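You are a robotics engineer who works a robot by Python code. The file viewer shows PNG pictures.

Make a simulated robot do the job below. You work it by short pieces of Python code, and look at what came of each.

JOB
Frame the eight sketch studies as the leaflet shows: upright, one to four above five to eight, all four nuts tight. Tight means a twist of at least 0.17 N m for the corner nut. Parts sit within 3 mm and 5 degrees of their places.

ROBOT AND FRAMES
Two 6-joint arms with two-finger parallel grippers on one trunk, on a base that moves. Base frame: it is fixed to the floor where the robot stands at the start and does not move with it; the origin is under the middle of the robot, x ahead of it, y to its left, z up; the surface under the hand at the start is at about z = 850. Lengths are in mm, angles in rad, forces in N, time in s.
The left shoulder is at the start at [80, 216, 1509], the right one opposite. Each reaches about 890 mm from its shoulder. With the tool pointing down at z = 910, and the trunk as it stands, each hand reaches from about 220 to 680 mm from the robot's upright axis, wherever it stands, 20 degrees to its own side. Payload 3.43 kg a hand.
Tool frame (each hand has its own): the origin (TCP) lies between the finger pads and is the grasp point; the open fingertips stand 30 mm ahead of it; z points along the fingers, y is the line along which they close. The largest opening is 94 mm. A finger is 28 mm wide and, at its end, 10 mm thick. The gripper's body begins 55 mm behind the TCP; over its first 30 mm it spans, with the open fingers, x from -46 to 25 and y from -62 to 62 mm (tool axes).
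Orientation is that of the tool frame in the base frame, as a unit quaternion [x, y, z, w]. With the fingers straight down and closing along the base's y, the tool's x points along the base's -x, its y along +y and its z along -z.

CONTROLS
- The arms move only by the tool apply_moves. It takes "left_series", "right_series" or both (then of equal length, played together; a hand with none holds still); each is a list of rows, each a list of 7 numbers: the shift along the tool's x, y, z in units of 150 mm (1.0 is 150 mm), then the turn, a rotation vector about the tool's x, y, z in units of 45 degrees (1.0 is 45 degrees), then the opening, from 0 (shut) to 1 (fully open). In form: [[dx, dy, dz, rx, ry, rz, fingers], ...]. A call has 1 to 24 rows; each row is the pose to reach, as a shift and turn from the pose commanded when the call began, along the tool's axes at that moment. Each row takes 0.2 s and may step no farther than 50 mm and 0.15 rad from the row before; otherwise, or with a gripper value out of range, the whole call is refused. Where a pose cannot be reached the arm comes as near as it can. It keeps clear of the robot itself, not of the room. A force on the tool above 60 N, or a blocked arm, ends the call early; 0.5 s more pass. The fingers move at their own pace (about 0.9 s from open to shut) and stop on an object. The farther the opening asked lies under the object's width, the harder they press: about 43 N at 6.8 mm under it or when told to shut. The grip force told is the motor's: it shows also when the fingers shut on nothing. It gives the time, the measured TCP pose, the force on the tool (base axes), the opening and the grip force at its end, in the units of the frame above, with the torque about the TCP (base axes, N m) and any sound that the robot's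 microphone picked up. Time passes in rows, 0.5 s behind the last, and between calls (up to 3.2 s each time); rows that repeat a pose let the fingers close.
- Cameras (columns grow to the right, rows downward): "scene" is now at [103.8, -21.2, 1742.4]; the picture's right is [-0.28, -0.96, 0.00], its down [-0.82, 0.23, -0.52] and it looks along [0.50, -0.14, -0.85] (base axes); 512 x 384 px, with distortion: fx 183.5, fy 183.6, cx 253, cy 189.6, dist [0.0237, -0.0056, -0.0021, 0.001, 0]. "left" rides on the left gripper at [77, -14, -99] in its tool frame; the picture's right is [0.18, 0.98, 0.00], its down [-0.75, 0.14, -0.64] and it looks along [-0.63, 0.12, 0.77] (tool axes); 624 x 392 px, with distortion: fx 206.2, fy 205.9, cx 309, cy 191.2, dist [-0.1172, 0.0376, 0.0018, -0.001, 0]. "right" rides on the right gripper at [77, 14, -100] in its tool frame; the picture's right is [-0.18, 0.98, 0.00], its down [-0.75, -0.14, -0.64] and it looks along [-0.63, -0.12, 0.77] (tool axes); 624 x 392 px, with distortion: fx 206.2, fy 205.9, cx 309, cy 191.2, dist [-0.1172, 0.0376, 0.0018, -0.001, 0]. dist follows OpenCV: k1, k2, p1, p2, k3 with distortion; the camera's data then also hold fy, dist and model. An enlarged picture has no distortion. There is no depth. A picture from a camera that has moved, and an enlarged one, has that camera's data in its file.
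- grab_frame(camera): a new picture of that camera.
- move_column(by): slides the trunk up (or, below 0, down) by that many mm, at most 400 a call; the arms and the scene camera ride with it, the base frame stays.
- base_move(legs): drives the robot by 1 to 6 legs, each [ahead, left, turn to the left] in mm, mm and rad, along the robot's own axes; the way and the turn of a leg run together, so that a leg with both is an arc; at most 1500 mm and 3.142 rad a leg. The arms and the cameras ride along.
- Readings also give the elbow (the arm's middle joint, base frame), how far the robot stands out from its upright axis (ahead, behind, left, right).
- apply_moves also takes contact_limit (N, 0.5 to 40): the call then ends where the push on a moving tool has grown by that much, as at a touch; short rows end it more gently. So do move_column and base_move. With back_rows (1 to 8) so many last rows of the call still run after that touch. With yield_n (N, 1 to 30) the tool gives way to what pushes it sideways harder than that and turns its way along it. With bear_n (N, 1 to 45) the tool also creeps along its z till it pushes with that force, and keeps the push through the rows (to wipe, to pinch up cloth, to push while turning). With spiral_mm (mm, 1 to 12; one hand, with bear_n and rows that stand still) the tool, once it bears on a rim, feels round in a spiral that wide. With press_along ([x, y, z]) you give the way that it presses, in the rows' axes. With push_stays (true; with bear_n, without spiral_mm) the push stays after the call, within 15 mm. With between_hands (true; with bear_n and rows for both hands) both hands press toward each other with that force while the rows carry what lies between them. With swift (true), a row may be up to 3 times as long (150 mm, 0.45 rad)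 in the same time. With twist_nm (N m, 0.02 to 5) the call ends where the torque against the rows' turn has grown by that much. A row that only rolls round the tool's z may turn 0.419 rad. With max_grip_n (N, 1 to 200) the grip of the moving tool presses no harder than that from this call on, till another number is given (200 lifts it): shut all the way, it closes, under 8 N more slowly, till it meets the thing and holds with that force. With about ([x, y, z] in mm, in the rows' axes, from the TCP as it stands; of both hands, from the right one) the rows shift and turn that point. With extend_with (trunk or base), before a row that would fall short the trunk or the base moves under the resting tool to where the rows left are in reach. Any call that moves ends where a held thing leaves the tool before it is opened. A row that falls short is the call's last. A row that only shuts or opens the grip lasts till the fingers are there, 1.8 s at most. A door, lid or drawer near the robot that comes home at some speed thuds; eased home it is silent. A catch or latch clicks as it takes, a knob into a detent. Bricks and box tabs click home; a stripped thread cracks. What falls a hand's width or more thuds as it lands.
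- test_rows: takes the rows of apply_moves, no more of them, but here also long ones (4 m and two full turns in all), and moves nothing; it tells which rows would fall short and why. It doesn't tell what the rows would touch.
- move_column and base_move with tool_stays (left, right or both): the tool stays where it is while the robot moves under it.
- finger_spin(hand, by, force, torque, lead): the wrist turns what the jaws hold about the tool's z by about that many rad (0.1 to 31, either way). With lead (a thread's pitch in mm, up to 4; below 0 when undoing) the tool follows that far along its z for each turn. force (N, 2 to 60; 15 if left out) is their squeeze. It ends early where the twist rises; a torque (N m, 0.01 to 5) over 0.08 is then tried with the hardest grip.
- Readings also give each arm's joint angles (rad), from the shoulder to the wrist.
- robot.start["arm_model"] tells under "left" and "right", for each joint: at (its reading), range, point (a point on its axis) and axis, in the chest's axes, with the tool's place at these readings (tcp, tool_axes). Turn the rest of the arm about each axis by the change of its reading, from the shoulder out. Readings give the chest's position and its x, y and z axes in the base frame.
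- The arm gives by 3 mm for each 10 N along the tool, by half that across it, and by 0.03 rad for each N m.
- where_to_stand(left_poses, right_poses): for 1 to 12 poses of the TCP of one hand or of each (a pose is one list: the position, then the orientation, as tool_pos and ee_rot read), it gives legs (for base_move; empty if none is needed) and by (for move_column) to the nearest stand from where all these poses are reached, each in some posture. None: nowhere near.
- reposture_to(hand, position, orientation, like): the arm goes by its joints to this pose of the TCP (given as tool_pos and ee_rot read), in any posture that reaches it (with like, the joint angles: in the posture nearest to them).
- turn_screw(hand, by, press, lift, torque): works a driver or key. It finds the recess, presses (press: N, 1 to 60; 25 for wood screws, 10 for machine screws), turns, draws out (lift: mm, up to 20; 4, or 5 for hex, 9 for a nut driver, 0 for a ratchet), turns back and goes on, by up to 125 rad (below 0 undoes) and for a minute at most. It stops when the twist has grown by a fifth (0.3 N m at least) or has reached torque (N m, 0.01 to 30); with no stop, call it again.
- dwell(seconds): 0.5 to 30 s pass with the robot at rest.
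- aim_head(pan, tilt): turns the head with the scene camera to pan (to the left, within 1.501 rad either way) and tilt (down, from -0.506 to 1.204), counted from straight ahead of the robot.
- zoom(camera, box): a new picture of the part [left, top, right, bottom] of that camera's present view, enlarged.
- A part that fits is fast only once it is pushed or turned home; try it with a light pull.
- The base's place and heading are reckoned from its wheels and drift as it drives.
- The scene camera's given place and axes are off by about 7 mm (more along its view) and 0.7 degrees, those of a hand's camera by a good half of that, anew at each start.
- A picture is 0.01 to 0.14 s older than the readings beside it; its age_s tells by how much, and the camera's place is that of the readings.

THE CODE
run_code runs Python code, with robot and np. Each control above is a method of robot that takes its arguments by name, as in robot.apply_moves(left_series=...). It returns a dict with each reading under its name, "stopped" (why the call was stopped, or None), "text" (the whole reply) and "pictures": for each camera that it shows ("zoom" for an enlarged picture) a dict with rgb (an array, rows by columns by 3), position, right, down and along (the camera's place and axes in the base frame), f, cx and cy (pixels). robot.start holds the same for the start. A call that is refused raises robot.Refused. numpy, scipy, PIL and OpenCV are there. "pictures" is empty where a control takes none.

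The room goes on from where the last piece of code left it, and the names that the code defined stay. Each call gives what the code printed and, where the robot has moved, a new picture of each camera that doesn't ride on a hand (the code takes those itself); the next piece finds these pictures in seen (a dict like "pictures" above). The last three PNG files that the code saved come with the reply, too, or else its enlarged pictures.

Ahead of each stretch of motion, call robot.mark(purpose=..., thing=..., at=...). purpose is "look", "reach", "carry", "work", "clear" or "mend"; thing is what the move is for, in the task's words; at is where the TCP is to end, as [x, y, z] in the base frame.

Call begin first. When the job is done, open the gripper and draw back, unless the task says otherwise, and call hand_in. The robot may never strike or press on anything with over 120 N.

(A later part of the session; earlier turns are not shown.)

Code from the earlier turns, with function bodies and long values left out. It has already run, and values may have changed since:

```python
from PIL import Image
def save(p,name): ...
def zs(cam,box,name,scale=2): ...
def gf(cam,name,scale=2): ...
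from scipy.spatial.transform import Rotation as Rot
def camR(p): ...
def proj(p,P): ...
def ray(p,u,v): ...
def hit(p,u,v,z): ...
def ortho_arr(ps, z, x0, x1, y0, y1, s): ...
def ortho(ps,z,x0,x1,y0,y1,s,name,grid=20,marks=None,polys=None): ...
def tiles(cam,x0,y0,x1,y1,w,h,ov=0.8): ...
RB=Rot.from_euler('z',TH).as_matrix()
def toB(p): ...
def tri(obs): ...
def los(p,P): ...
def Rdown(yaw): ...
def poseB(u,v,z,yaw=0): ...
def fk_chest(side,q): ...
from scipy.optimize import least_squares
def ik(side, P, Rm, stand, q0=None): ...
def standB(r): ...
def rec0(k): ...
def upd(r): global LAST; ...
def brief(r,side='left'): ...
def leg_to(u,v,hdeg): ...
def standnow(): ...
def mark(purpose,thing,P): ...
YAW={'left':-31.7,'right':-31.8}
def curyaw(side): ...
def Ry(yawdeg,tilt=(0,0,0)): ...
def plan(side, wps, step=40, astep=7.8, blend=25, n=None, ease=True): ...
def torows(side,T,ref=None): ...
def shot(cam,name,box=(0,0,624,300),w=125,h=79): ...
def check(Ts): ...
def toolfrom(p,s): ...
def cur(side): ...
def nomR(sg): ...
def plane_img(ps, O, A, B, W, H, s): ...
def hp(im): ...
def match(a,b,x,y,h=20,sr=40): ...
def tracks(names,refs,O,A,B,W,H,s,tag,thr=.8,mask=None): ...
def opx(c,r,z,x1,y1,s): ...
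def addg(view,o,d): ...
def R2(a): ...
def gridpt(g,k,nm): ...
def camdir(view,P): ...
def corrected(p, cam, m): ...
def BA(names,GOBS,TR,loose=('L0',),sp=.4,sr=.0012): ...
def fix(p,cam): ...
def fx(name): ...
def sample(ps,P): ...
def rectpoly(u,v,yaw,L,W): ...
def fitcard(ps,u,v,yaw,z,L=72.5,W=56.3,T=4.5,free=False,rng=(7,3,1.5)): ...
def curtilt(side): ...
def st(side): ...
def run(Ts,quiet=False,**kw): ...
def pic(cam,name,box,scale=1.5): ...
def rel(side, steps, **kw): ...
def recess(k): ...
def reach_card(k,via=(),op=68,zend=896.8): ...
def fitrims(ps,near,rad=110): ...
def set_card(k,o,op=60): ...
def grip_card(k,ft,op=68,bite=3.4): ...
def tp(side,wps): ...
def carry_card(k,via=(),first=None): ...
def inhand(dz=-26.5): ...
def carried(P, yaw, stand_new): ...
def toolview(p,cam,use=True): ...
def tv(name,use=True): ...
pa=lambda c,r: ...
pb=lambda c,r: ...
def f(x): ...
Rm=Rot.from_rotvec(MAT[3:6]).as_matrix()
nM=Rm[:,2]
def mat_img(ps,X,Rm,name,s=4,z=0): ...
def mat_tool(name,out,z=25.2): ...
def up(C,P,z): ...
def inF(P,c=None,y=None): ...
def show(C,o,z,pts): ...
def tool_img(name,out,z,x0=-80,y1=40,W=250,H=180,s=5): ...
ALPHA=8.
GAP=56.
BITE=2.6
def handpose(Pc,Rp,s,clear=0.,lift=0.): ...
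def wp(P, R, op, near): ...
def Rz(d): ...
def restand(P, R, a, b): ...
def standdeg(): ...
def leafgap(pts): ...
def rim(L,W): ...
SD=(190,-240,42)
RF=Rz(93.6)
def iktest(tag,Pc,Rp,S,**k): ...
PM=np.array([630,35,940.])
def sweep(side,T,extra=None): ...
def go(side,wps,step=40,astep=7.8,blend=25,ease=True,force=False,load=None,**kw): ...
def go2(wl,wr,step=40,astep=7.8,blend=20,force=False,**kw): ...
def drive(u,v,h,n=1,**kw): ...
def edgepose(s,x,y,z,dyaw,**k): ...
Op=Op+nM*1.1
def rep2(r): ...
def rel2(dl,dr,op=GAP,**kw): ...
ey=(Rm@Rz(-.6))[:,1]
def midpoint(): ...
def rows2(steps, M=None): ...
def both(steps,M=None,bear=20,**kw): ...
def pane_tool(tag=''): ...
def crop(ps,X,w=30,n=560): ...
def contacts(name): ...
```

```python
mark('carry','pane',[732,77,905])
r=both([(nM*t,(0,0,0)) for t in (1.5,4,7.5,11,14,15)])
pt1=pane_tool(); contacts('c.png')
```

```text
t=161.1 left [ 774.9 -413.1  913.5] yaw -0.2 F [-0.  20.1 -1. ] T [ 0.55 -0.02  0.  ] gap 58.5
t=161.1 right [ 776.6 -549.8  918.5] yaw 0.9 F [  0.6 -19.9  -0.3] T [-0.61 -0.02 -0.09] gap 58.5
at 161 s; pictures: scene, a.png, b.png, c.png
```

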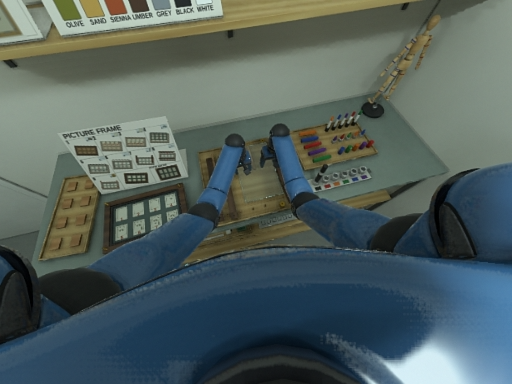

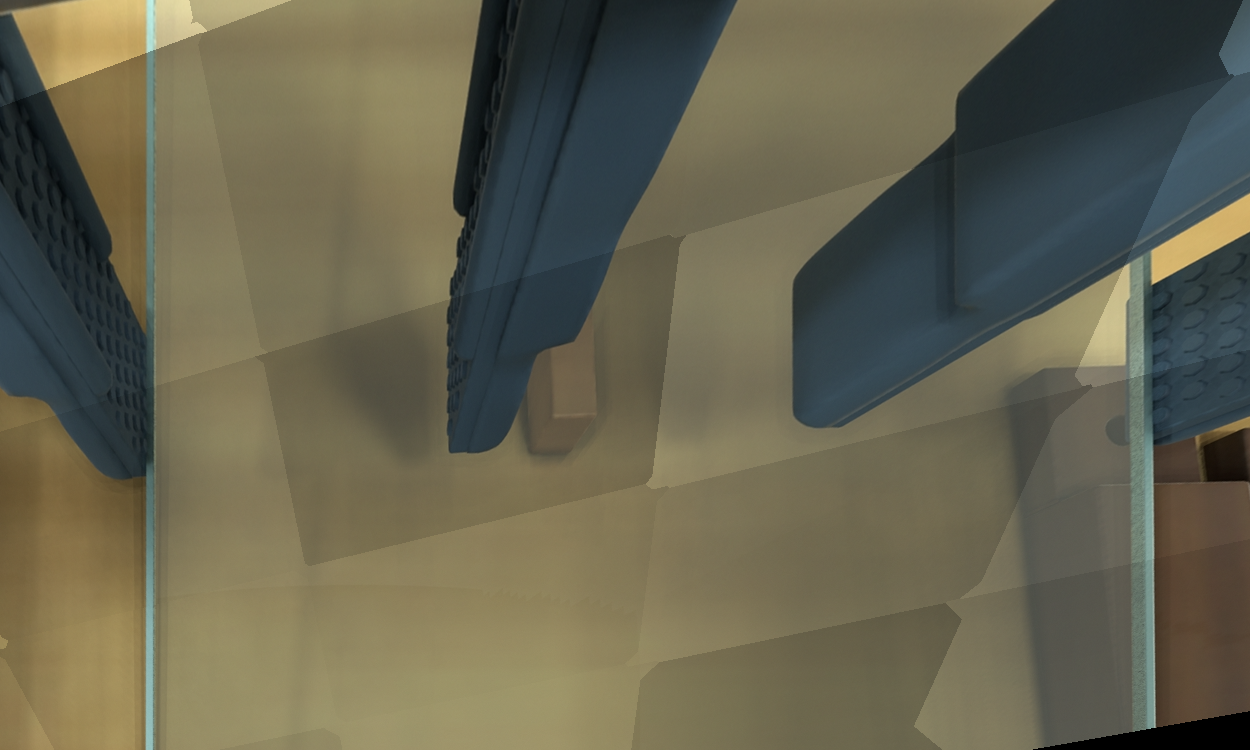

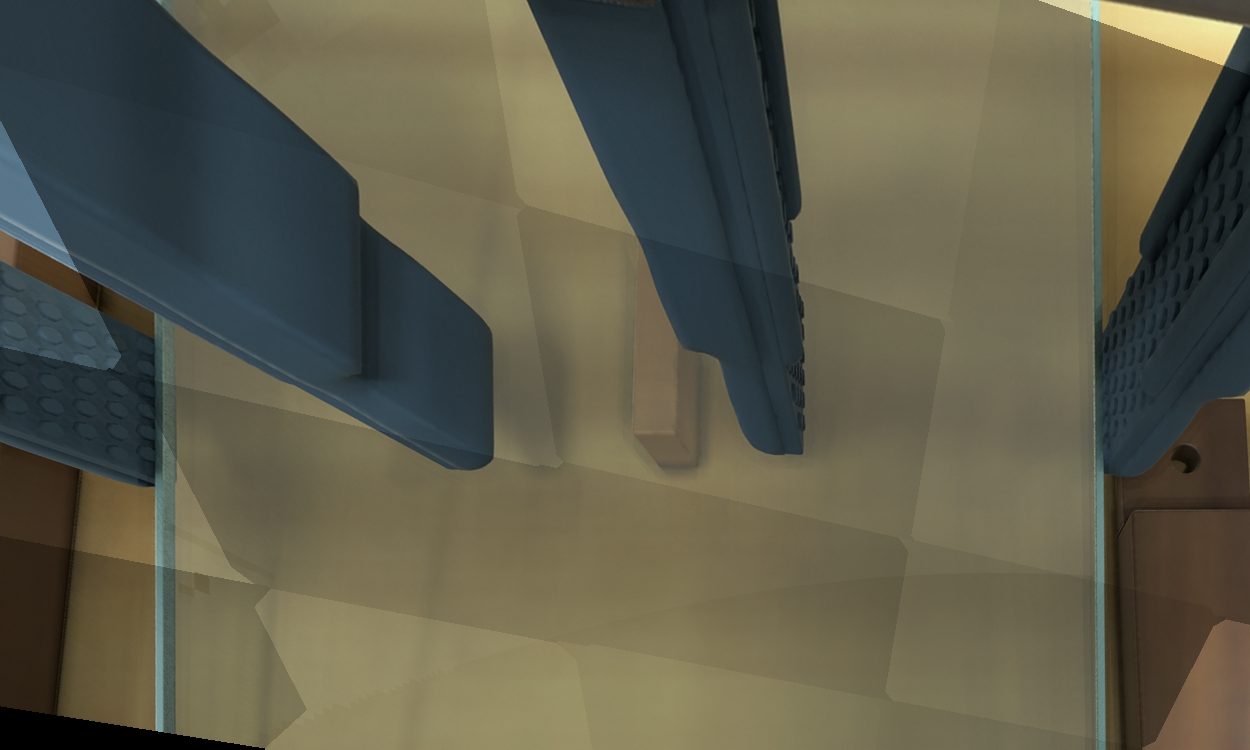

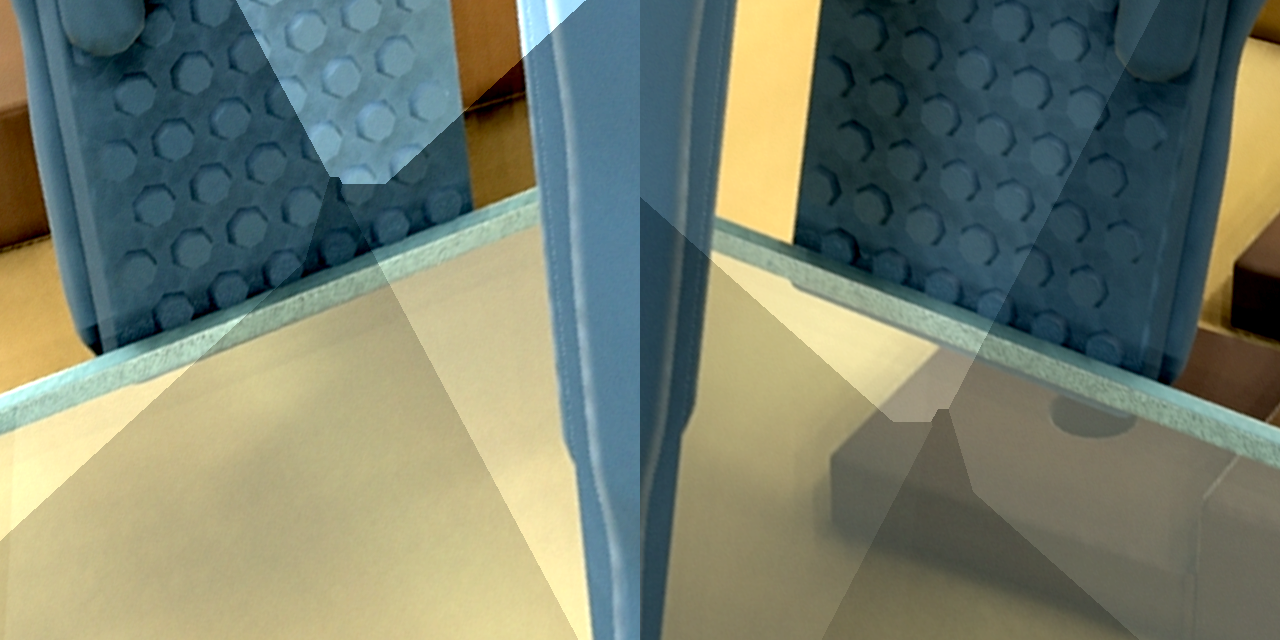

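```python
M=midpoint(); Rc=Rz(0.4)@Rot.from_euler('y',-4.7,degrees=True).as_matrix()
Pc=M-Rc[:,2]*30-Rc[:,0]*21; print(Pc)
Pt,Rt=restand(PM,RF,SD,standdeg()); print(Pt,np.degrees(np.arctan2(Rt[1,0],Rt[0,0])))
yt=np.degrees(np.arctan2(Rt[1,0],Rt[0,0]))
def ease(t): t=np.clip(t,0,1); return t*t*(3-2*t)
N=22; steps=[]; dzs=[]
for i in range(1,N+1):
    t=i/N; a=ease(t/.45); b=ease((t-.12)/.88)
    Ri=Rz(.4+(yt-.4)*b)@Rot.from_euler('y',-4.7*(1-a),degrees=True).as_matrix()
    d=np.r_[(Pt-Pc)[:2]*b,(Pt-Pc)[2]*a]
    steps.append((d,np.degrees(Rot.from_matrix(Ri@Rc.T).as_rotvec()))); dzs.append(2.6*a)
def rows2(steps,M,dz=None):
    a={}
    for sg,s_ in ((1,'left'),(-1,'right')):
        P,R=cur(s_); a[s_+'_series']=[[*map(float,R.T@(np.array(d,float)+[0,0,sg*(dz[i] if dz else 0)])/150),*map(float,R.T@np.radians(w)/(np.pi/4)),GAP/94] for i,(d,w) in enumerate(steps)]
    a['about']=[float(x) for x in R.T@(M-P)]
    return a
def tcprows(steps,M):
    a={}
    for s_ in ('left','right'):
        P,R=cur(s_); a[s_+'_series']=[[*map(float,R.T@(M+d+Rot.from_rotvec(np.radians(w)).apply(P-M)-P)/150),*map(float,R.T@np.radians(w)/(np.pi/4)),GAP/94] for d,w in steps]
    return a
# the same motion, told for the point midway between the two TCPs
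stepsM=[(d+Rot.from_rotvec(np.radians(w)).apply(M-Pc)-(M-Pc),w) for d,w in steps]
print(robot.test_rows(**tcprows(stepsM,M))['text'])
```

```text
[ 757.28 -481.58  884.38]
[ 689.83 -475.1   940.  ] 46.172448918698784
every row is in reach
at 161 s; pictures: scene
```

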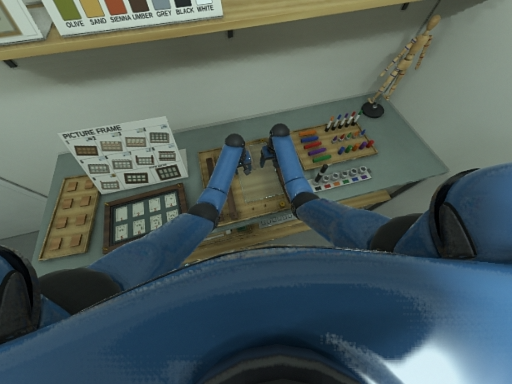

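```python
def cmdR(s_,defl=1.5):
    P,R=cur(s_); sg=1 if s_=='left' else -1
    return P,R@Rot.from_euler('x',sg*defl,degrees=True).as_matrix()
print([np.degrees(np.arcsin(cmdR(s_)[1][1,2])) for s_ in ('left','right')],[np.degrees(np.arcsin(cur(s_)[1][1,2])) for s_ in ('left','right')])
def rows2(steps,M,dz=None):
    a={}
    for sg,s_ in ((1,'left'),(-1,'right')):
        P,R=cmdR(s_); a[s_+'_series']=[[*map(float,R.T@(np.array(d,float)+[0,0,sg*(dz[i] if dz else 0)])/150),*map(float,R.T@np.radians(w)/(np.pi/4)),GAP/94] for i,(d,w) in enumerate(steps)]
    a['about']=[float(x) for x in R.T@(M-P)]
    return a
assert abs(np.degrees(np.arcsin(cmdR('left')[1][1,2])))>7
def both(steps,M=None,dz=None,bear=20,**kw):
    r=upd(robot.apply_moves(**rows2(steps,midpoint() if M is None else M,dz),between_hands=True,bear_n=bear,**kw)); rep2(r); return r
r=both(stepsM,M,dzs)
pt2=pane_tool(); contacts('c.png'); st('left'); st('right')
```

```text
[np.float64(-7.616323660361123), np.float64(8.3595425334603)] [np.float64(-6.116346557007794), np.float64(6.859566199433368)]
t=165.9 left [ 660.9 -410.8  969.8] yaw 46.1 F [-16.6  14.2  -1. ] T [ 0.47  0.41 -0.05] gap 58.9
t=165.9 right [ 758.3 -504.8  971.6] yaw 46.0 F [ 16.5 -14.4  -0.3] T [-0.47 -0.44 -0.01] gap 58.6
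 
left at [ 660.88 -410.82  969.81] yaw 46.06 tilt [-4.28 -4.18 -0.01]
right at [ 758.33 -504.8   971.61] yaw 46.05 tilt [ 4.64  4.62 -0.01]
at 166 s; pictures: scene, a.png, b.png, c.png
```

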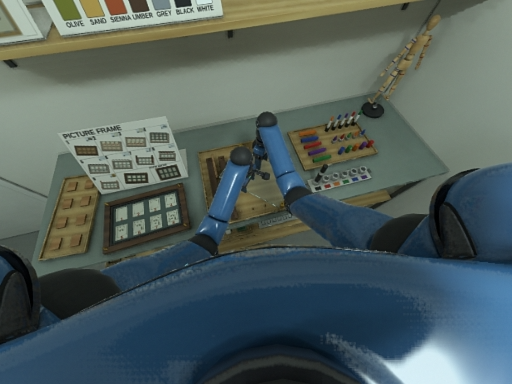

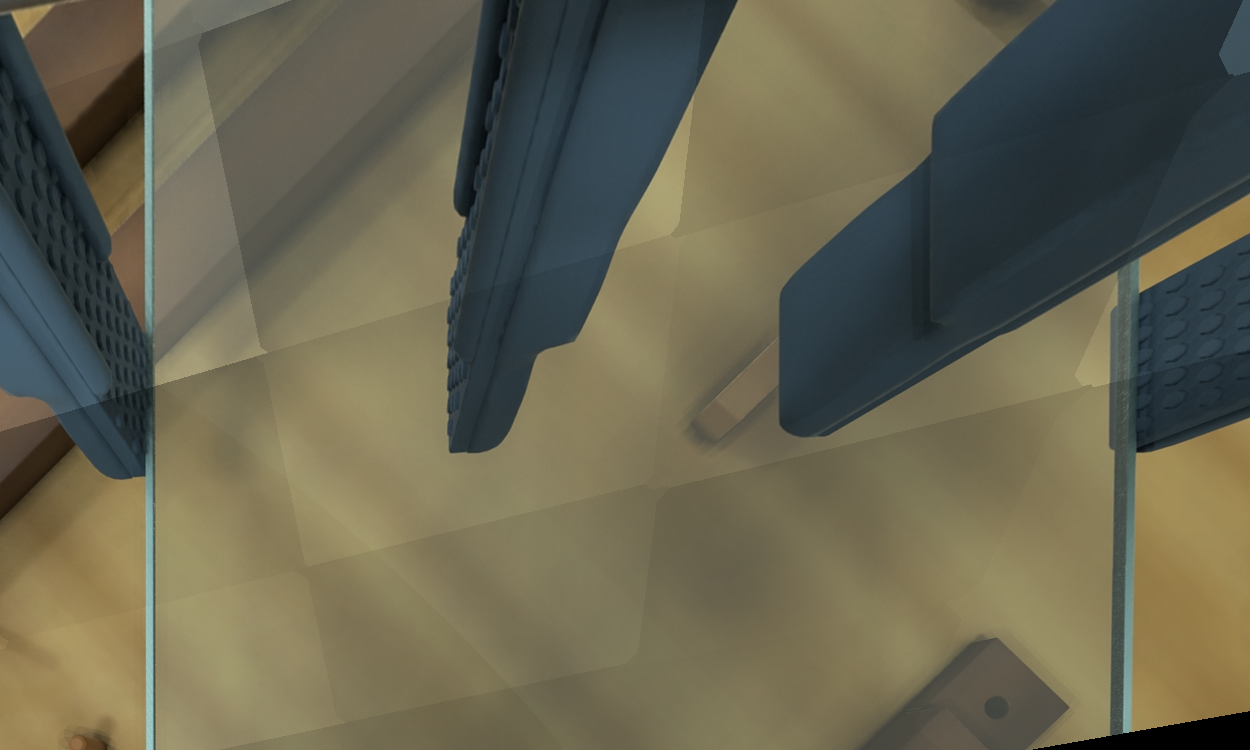

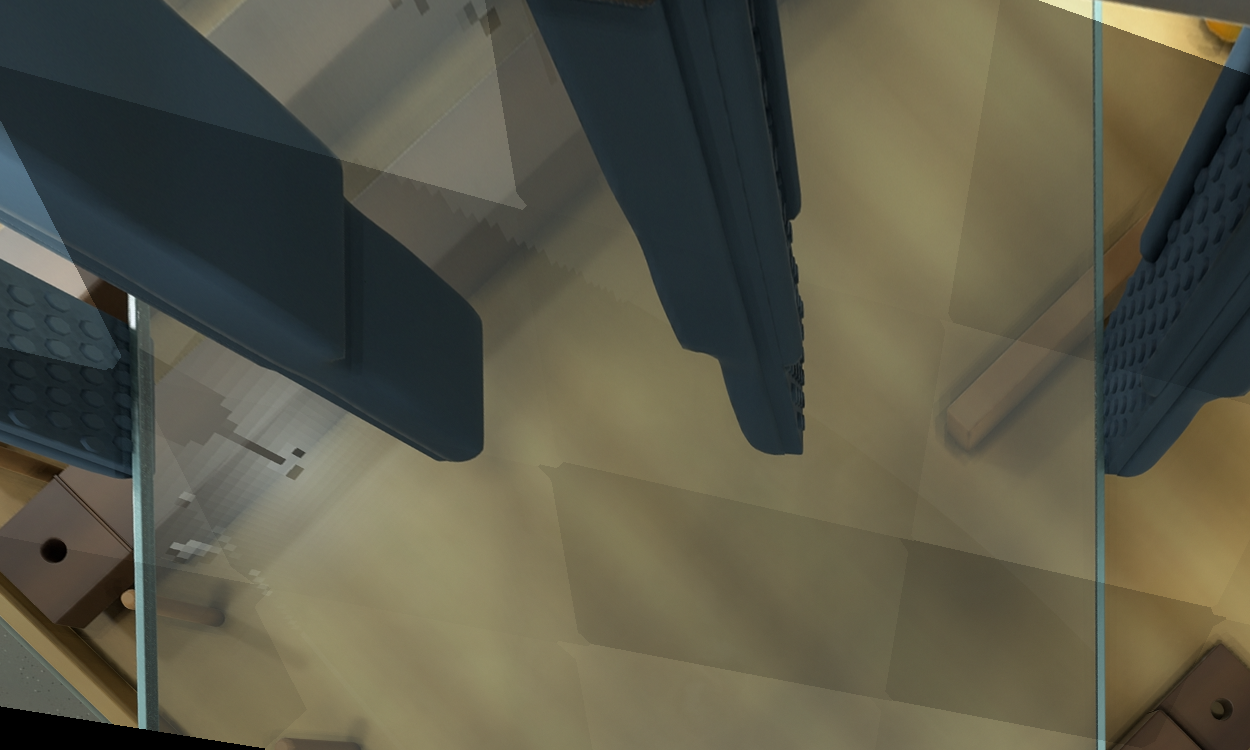

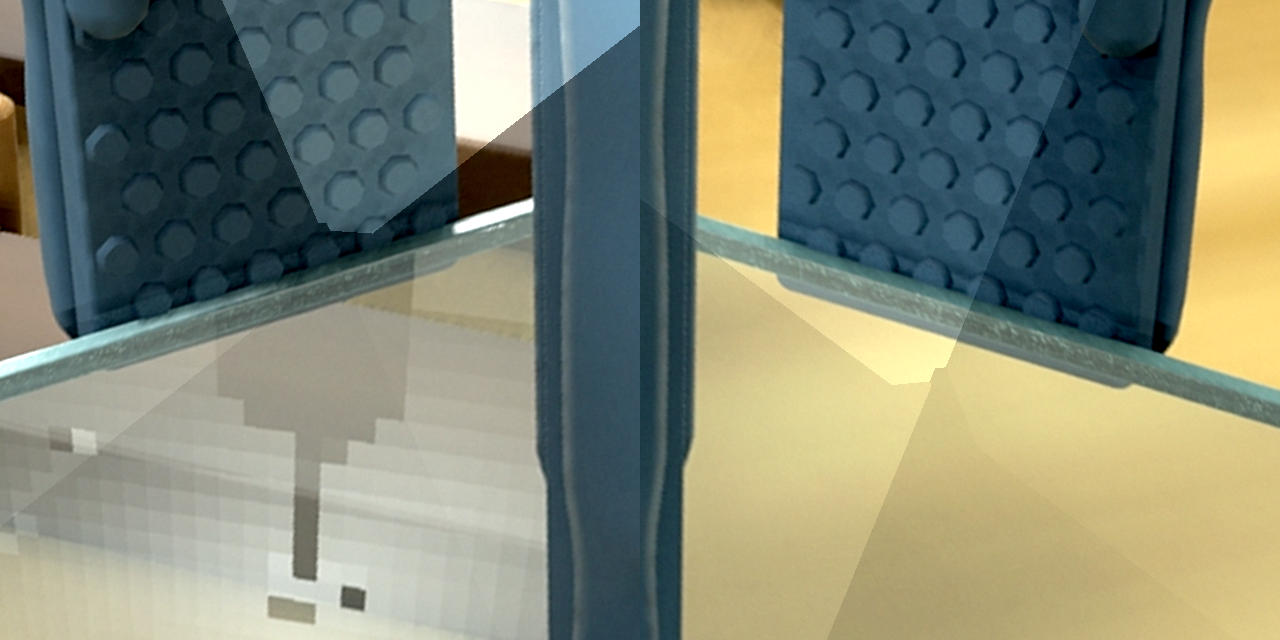

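```python
mark('carry','pane',[732,77,905])
r=drive(188,-242,42); rep2(r)
upd(robot.aim_head(pan=-0.55,tilt=1.1))
pt3=pane_tool()
ortho(fx('Rp'),867,520,800,-130,200,3.5,'c.png',grid=20)
```

```text
t=168.7 stand 188.8 -234.9 42.6 None []
left at [560.53  63.51 971.44] yaw 94.47 tilt [ 0.3  -5.93 -0.01]
right at [694.84  75.11 971.02] yaw 94.56 tilt [-0.45  6.61 -0.  ]
t=168.7 left [560.5  63.5 971.4] yaw 94.5 F [-20.8  -2.4  -1.4] T [ 0.    0.62 -0.01] gap 58.4
t=168.7 right [694.8  75.1 971. ] yaw 94.6 F [20.2  1.7 -0.8] T [ 0.04 -0.59 -0.01] gap 58.5
at 170 s; pictures: scene, a.png, b.png, c.png
```

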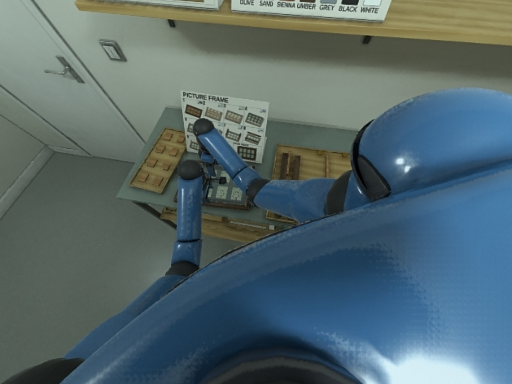

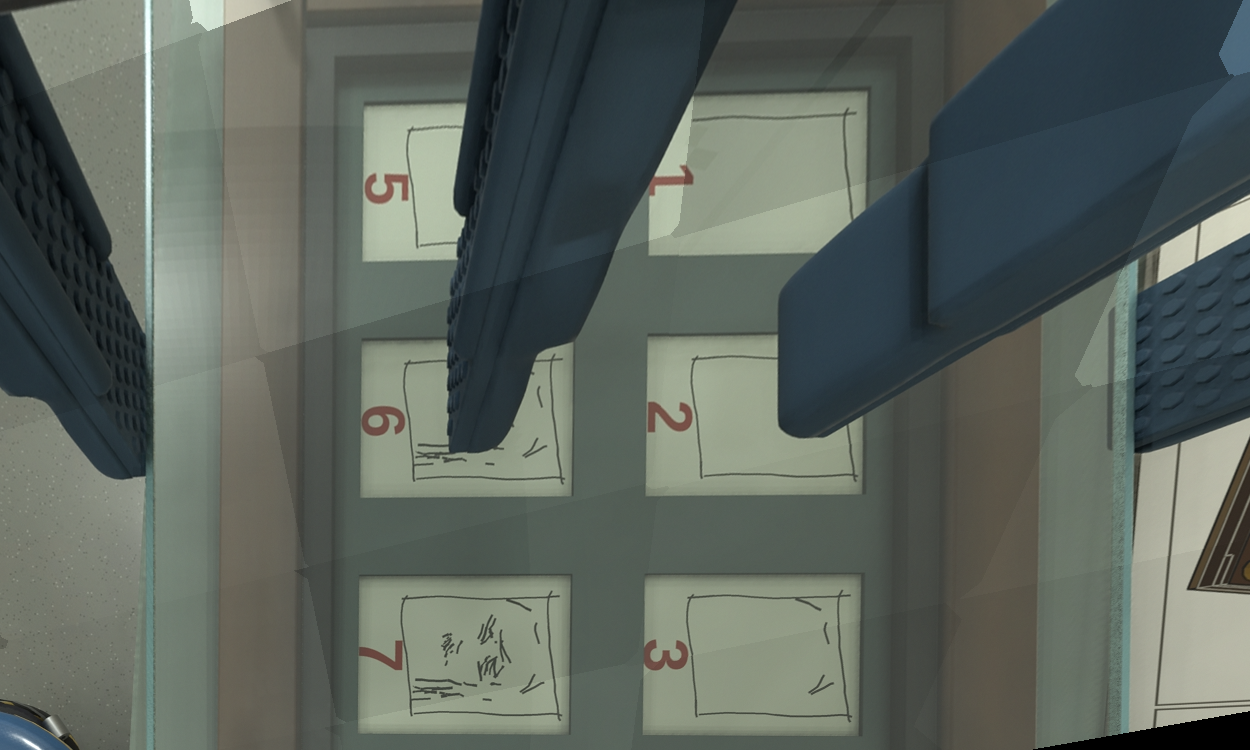

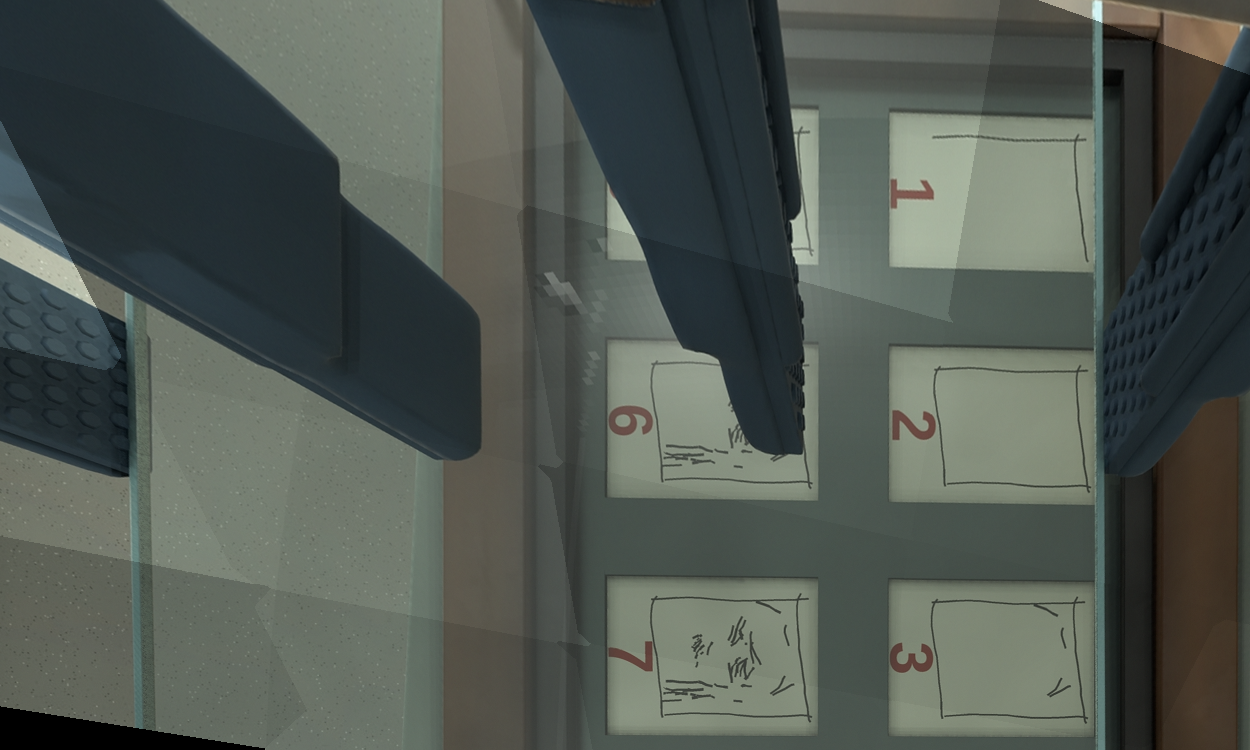

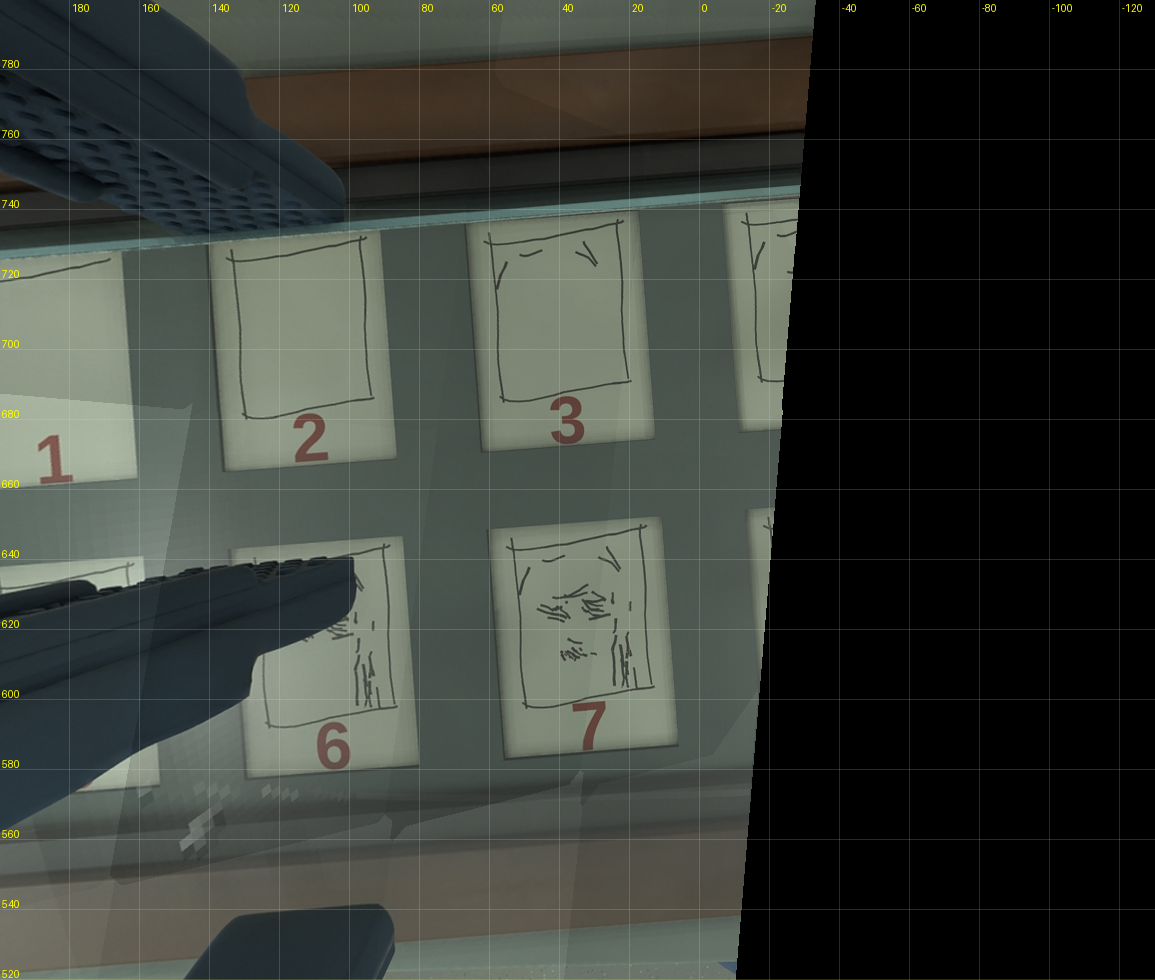

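```python
FC=np.array([658.7,73.6]); FY=4.1
M=midpoint(); yc=(curyaw('left')+curyaw('right'))/2; ex=Rz(yc)[:,0]
Pc=M-ex*18.2-[0,0,29.5]; print(Pc,yc)
d=np.r_[FC,884.5]-Pc; dy=90+FY-yc
w_end=np.array([0,0,dy])+Rz(yc)[:,1]*1.0   # also lift the near end by one degree
steps=[]
for i in range(1,13):
    t=i/12; a=ease(t/.6); b=ease((t-.15)/.85)
    steps.append((np.r_[d[:2]*a,d[2]*b],w_end*a))
print(robot.test_rows(**tcprows(steps,M))['text'],d,dy)
r=both(steps,M)
shot('right','Rp',(0,0,624,300)); shot('left','Lp',(0,0,624,300)); S6=shot('scene','S6',(185,150,275,220),60,45)
ortho(S6,874,520,830,-140,290,3,'c.png',grid=0)
ortho(fx('Rp'),874,520,800,-20,190,4.5,'a.png',grid=0); ortho(fx('Lp'),874,520,800,-20,190,4.5,'b.png',grid=0)
CR=fx('Rp')[0]['position']; CL=fx('Lp')[0]['position']; print(CR,CL,S6[0]['position'])
```

```text
[627.37  52.32 941.25] 94.46633855071869
every row is in reach [ 31.33  21.28 -56.75] -0.3663385507186945
t=172.8 left [591.   85.9 912.5] yaw 94.3 F [-19.3  -1.4  -0.9] T [ 0.09  0.56 -0.03] gap 58.2
t=172.8 right [724.6  97.4 914.4] yaw 94.2 F [18.4  1.2 -0.6] T [-0.07 -0.57  0.01] gap 58.2
 
[ 725.87   21.41 1014.26] [ 599.73    8.8  1013.5 ] [ 279.29 -201.93 1657.8 ]
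at 173 s; pictures: scene, c.png, a.png, b.png
```

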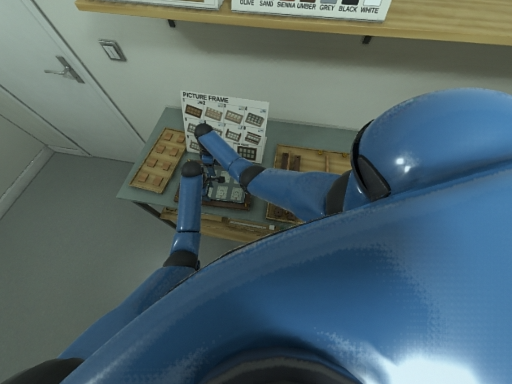

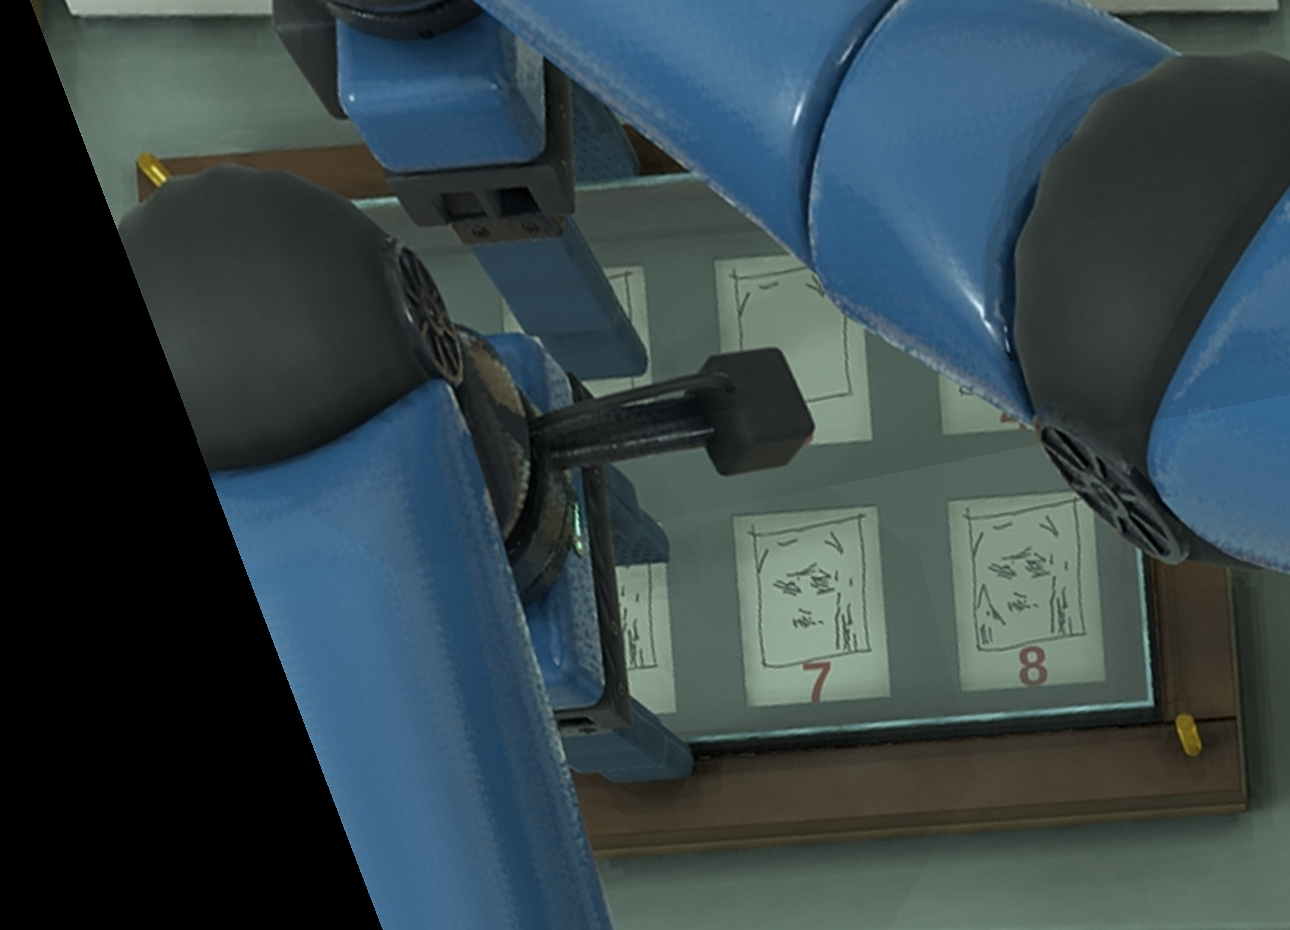

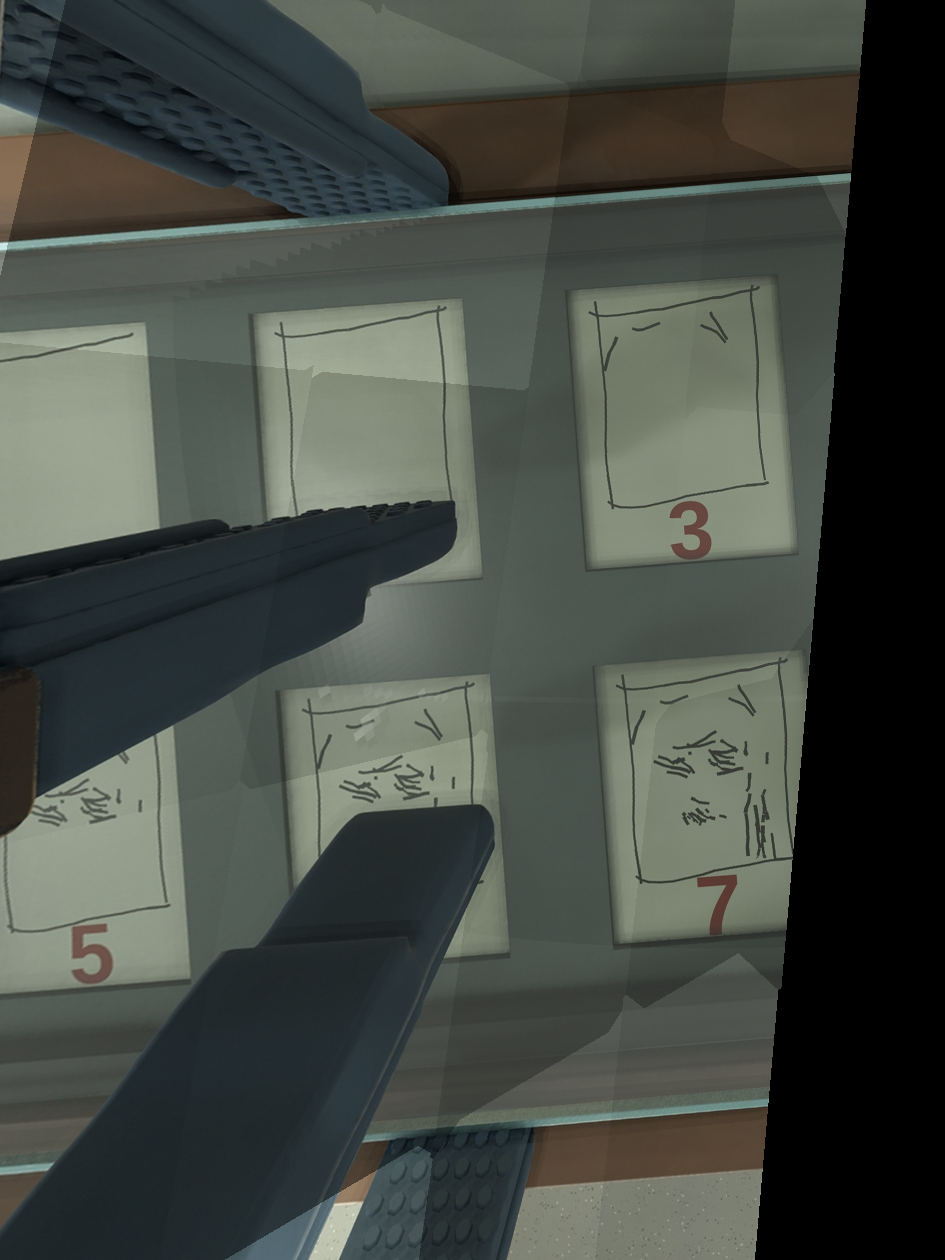

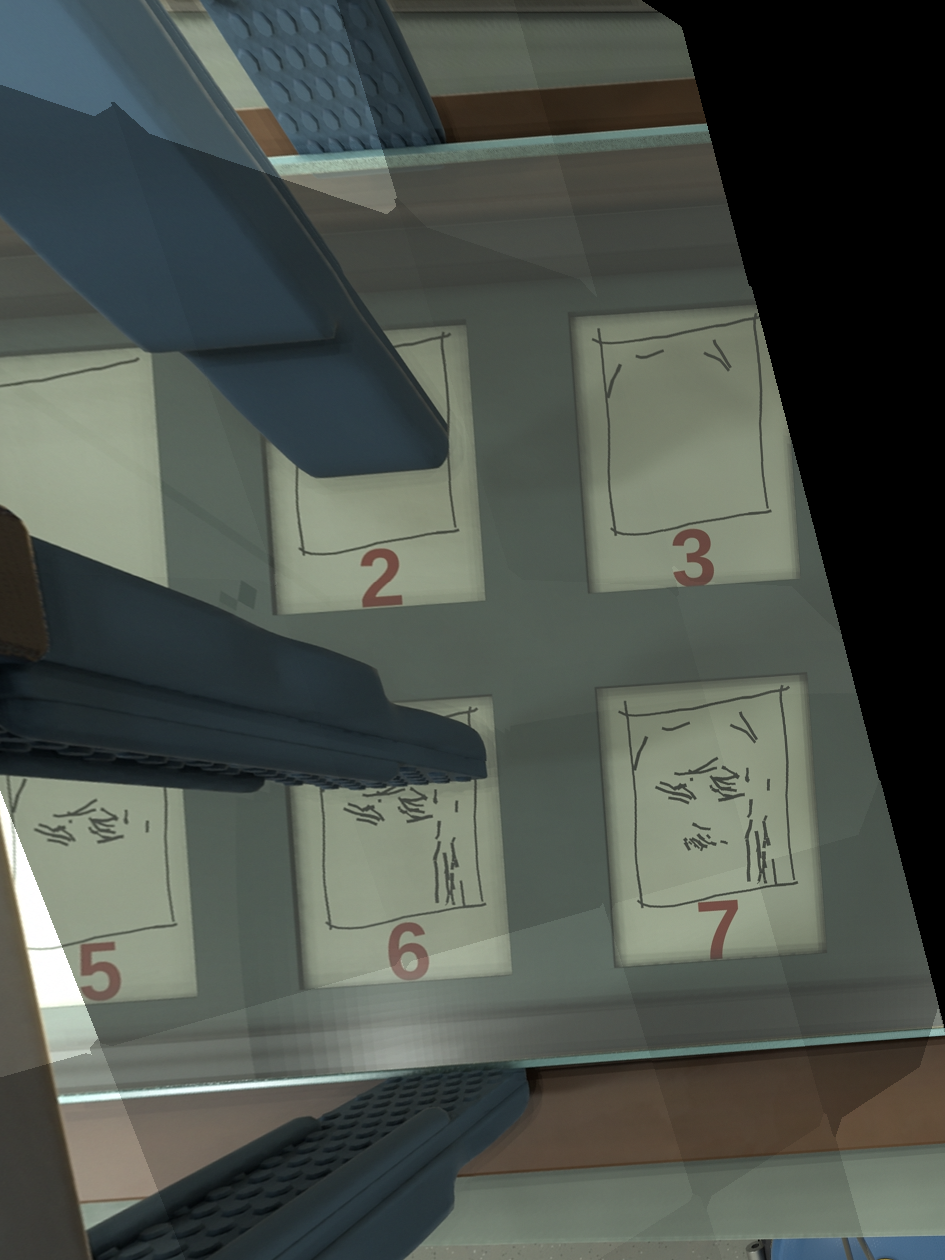

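```python
def wincorner(nm):
    k=int(nm[0]); i=(k-1)%4; j=(k-1)//4
    return np.array([(.5-j)*88+(33 if nm[1]=='F' else -33),(1.5-i)*74+(25 if nm[2]=='L' else -25),867.])
def register(C,o,pts):
    D={k:opx(*v,*o)-C for k,v in pts.items()}
    def f(x):
        R=Rot.from_rotvec(x[3:]).as_matrix(); r=[x[3:5]/.004*.15]
        for k,d in D.items():
            d=R@d; r.append((x[:3]+d*(867-x[2])/d[2]-wincorner(k))[:2])
        return np.concatenate(r)
    so=least_squares(f,np.r_[inF(C),C[2],0,0,-np.radians(FY)]); R=Rot.from_rotvec(so.x[3:]).as_matrix()
    print('cam in frame',so.x[:3],np.degrees(so.x[3:]),'max',np.abs(so.fun).max())
    return lambda c,r_:(so.x[:3],R@(opx(c,r_,*o)-C))
o_=(874,800,190,4.5)
rR=register(CR,o_,{'2FL':(249,313),'2FR':(463,298),'2NR':(482,578),'3FL':(565,290),'3FR':(777,274),'3NL':(585,571),'3NR':(798,554),'6FL':(275,690),'6FR':(490,674),'6NR':(510,958),'7FL':(592,666),'7NL':(613,949),'1FR':(146,322),'5NR':(190,983)})
rL=register(CL,o_,{'2FR':(467,321),'2NR':(485,600),'2NL':(273,615),'3FL':(568,313),'3NL':(587,593),'3NR':(799,578),'6FR':(492,694),'6NR':(512,973),'6NL':(299,990),'7FL':(595,686),'7FR':(806,672),'7NL':(614,967),'7NR':(826,951),'5NR':(196,996)})
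def onz(ry,z): o,d=ry; return o+d*(z-o[2])/d[2]
print('frame edges',[onz(r_,874)[:2] for r_ in (rR(0,138),rR(860,73),rL(80,1203),rL(945,1143))])
def panefit(E):
    def f(x):
        r=[]
        for ry,sg in E:
            o,d=ry; n=np.array([-x[3],-x[4],1.]); X=o+d*((np.array([0,0,x[2]])-o)@n)/(d@n)
            r.append(X[0]-(x[0]-x[1]*X[1]+sg*94.2))
        return np.array(r)
    so=least_squares(f,[0,0,884,0,0]); x=so.x
    print('pane: across %.2f yaw %.2f top %.1f far-up %.2f deg left-up %.2f deg'%(x[0],np.degrees(x[1]),x[2],np.degrees(x[3]),np.degrees(x[4])),np.abs(so.fun).max()); return x
xp=panefit([(rR(0,242),1),(rR(851,173),1),(rR(0,1175),-1),(rR(769,1107),-1),(rL(268,156),1),(rL(707,124),1),(rL(60,1104),-1),(rL(945,1036),-1)])
CS=S6[0]['position']; oS=(874,830,290,3); zc=xp[2]-94*xp[3]-154*xp[4]
ref=up(CS,opx(1106,681,*oS),867); cor=up(CS,opx(1153,708,*oS),zc)
print('near right corner',R2(np.radians(FY)).T@(cor-ref)[:2]+wincorner('8NR')[:2],zc)
ortho(S6,874,560,640,-130,-20,11,'a.png',grid=0)
```

```text
cam in frame [  62.27  -55.66 1015.32] [-0.32 -0.48 -4.31] max 0.3148487833990494
cam in frame [ -65.27  -59.83 1014.54] [-0.14 -0.13 -4.07] max 0.24863860150813366
frame edges [array([119.53, 108.93]), array([120.04, -83.72]), array([-120.58,  108.08]), array([-121.1 ,  -85.38])]
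pane: across -0.72 yaw 0.34 top 886.3 far-up 0.80 deg left-up -0.00 deg 0.3677053690057477
near right corner [ -94.56 -153.06] 884.9838032618306
at 173 s; pictures: a.png
```

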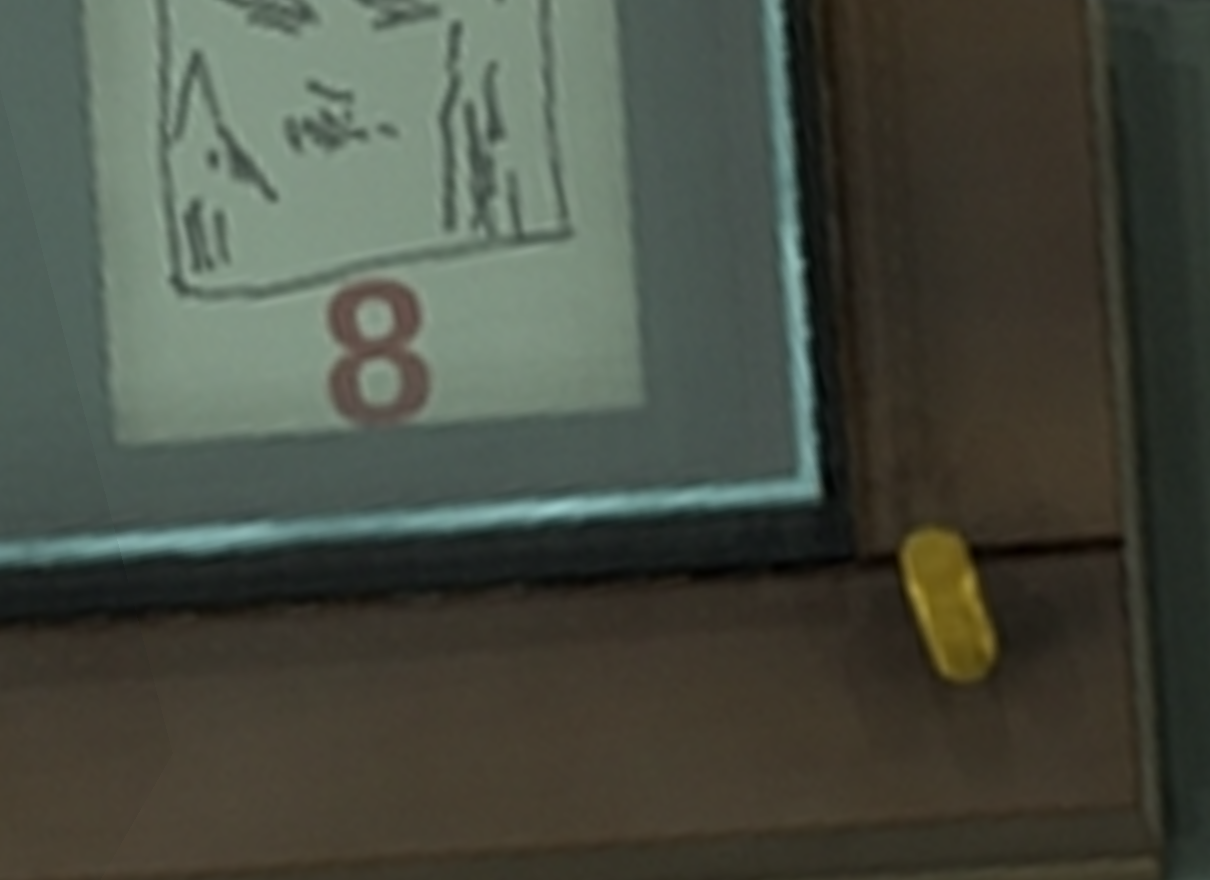

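```python
M=midpoint(); d=np.r_[R2(np.radians(FY))@[0.1,-1.7],0]
steps=[(d*a+[0,0,-z],(0,0,-.34*a)) for a,z in ((.6,1),(1,2.5),(1,4),(1,5.2),(1,6))]
r=both(steps,M,[.7,1.3,1.3,1.3,1.3],bear=10)
shot('right','Rp',(0,0,624,300)); shot('left','Lp',(0,0,624,300)); S6=shot('scene','S6',(185,150,275,220),60,45)
ortho(fx('Rp'),874,520,800,-20,190,4.5,'a.png',grid=0); ortho(fx('Lp'),874,520,800,-20,190,4.5,'b.png',grid=0)
ortho(S6,874,560,640,-130,-20,11,'c.png',grid=0)
CR=fx('Rp')[0]['position']; CL=fx('Lp')[0]['position']
```

```text
t=174.2 left [588.7  84.7 910.8] yaw 93.7 F [-8.4 -0.9 -1.4] T [-0.02  0.32  0.03] gap 57.6
t=174.2 right [727.2  94.6 909.4] yaw 94.0 F [ 9.9 -0.5  2.8] T [ 0.04 -0.4  -0.06] gap 57.1
at 174 s; pictures: scene, a.png, b.png, c.png
```

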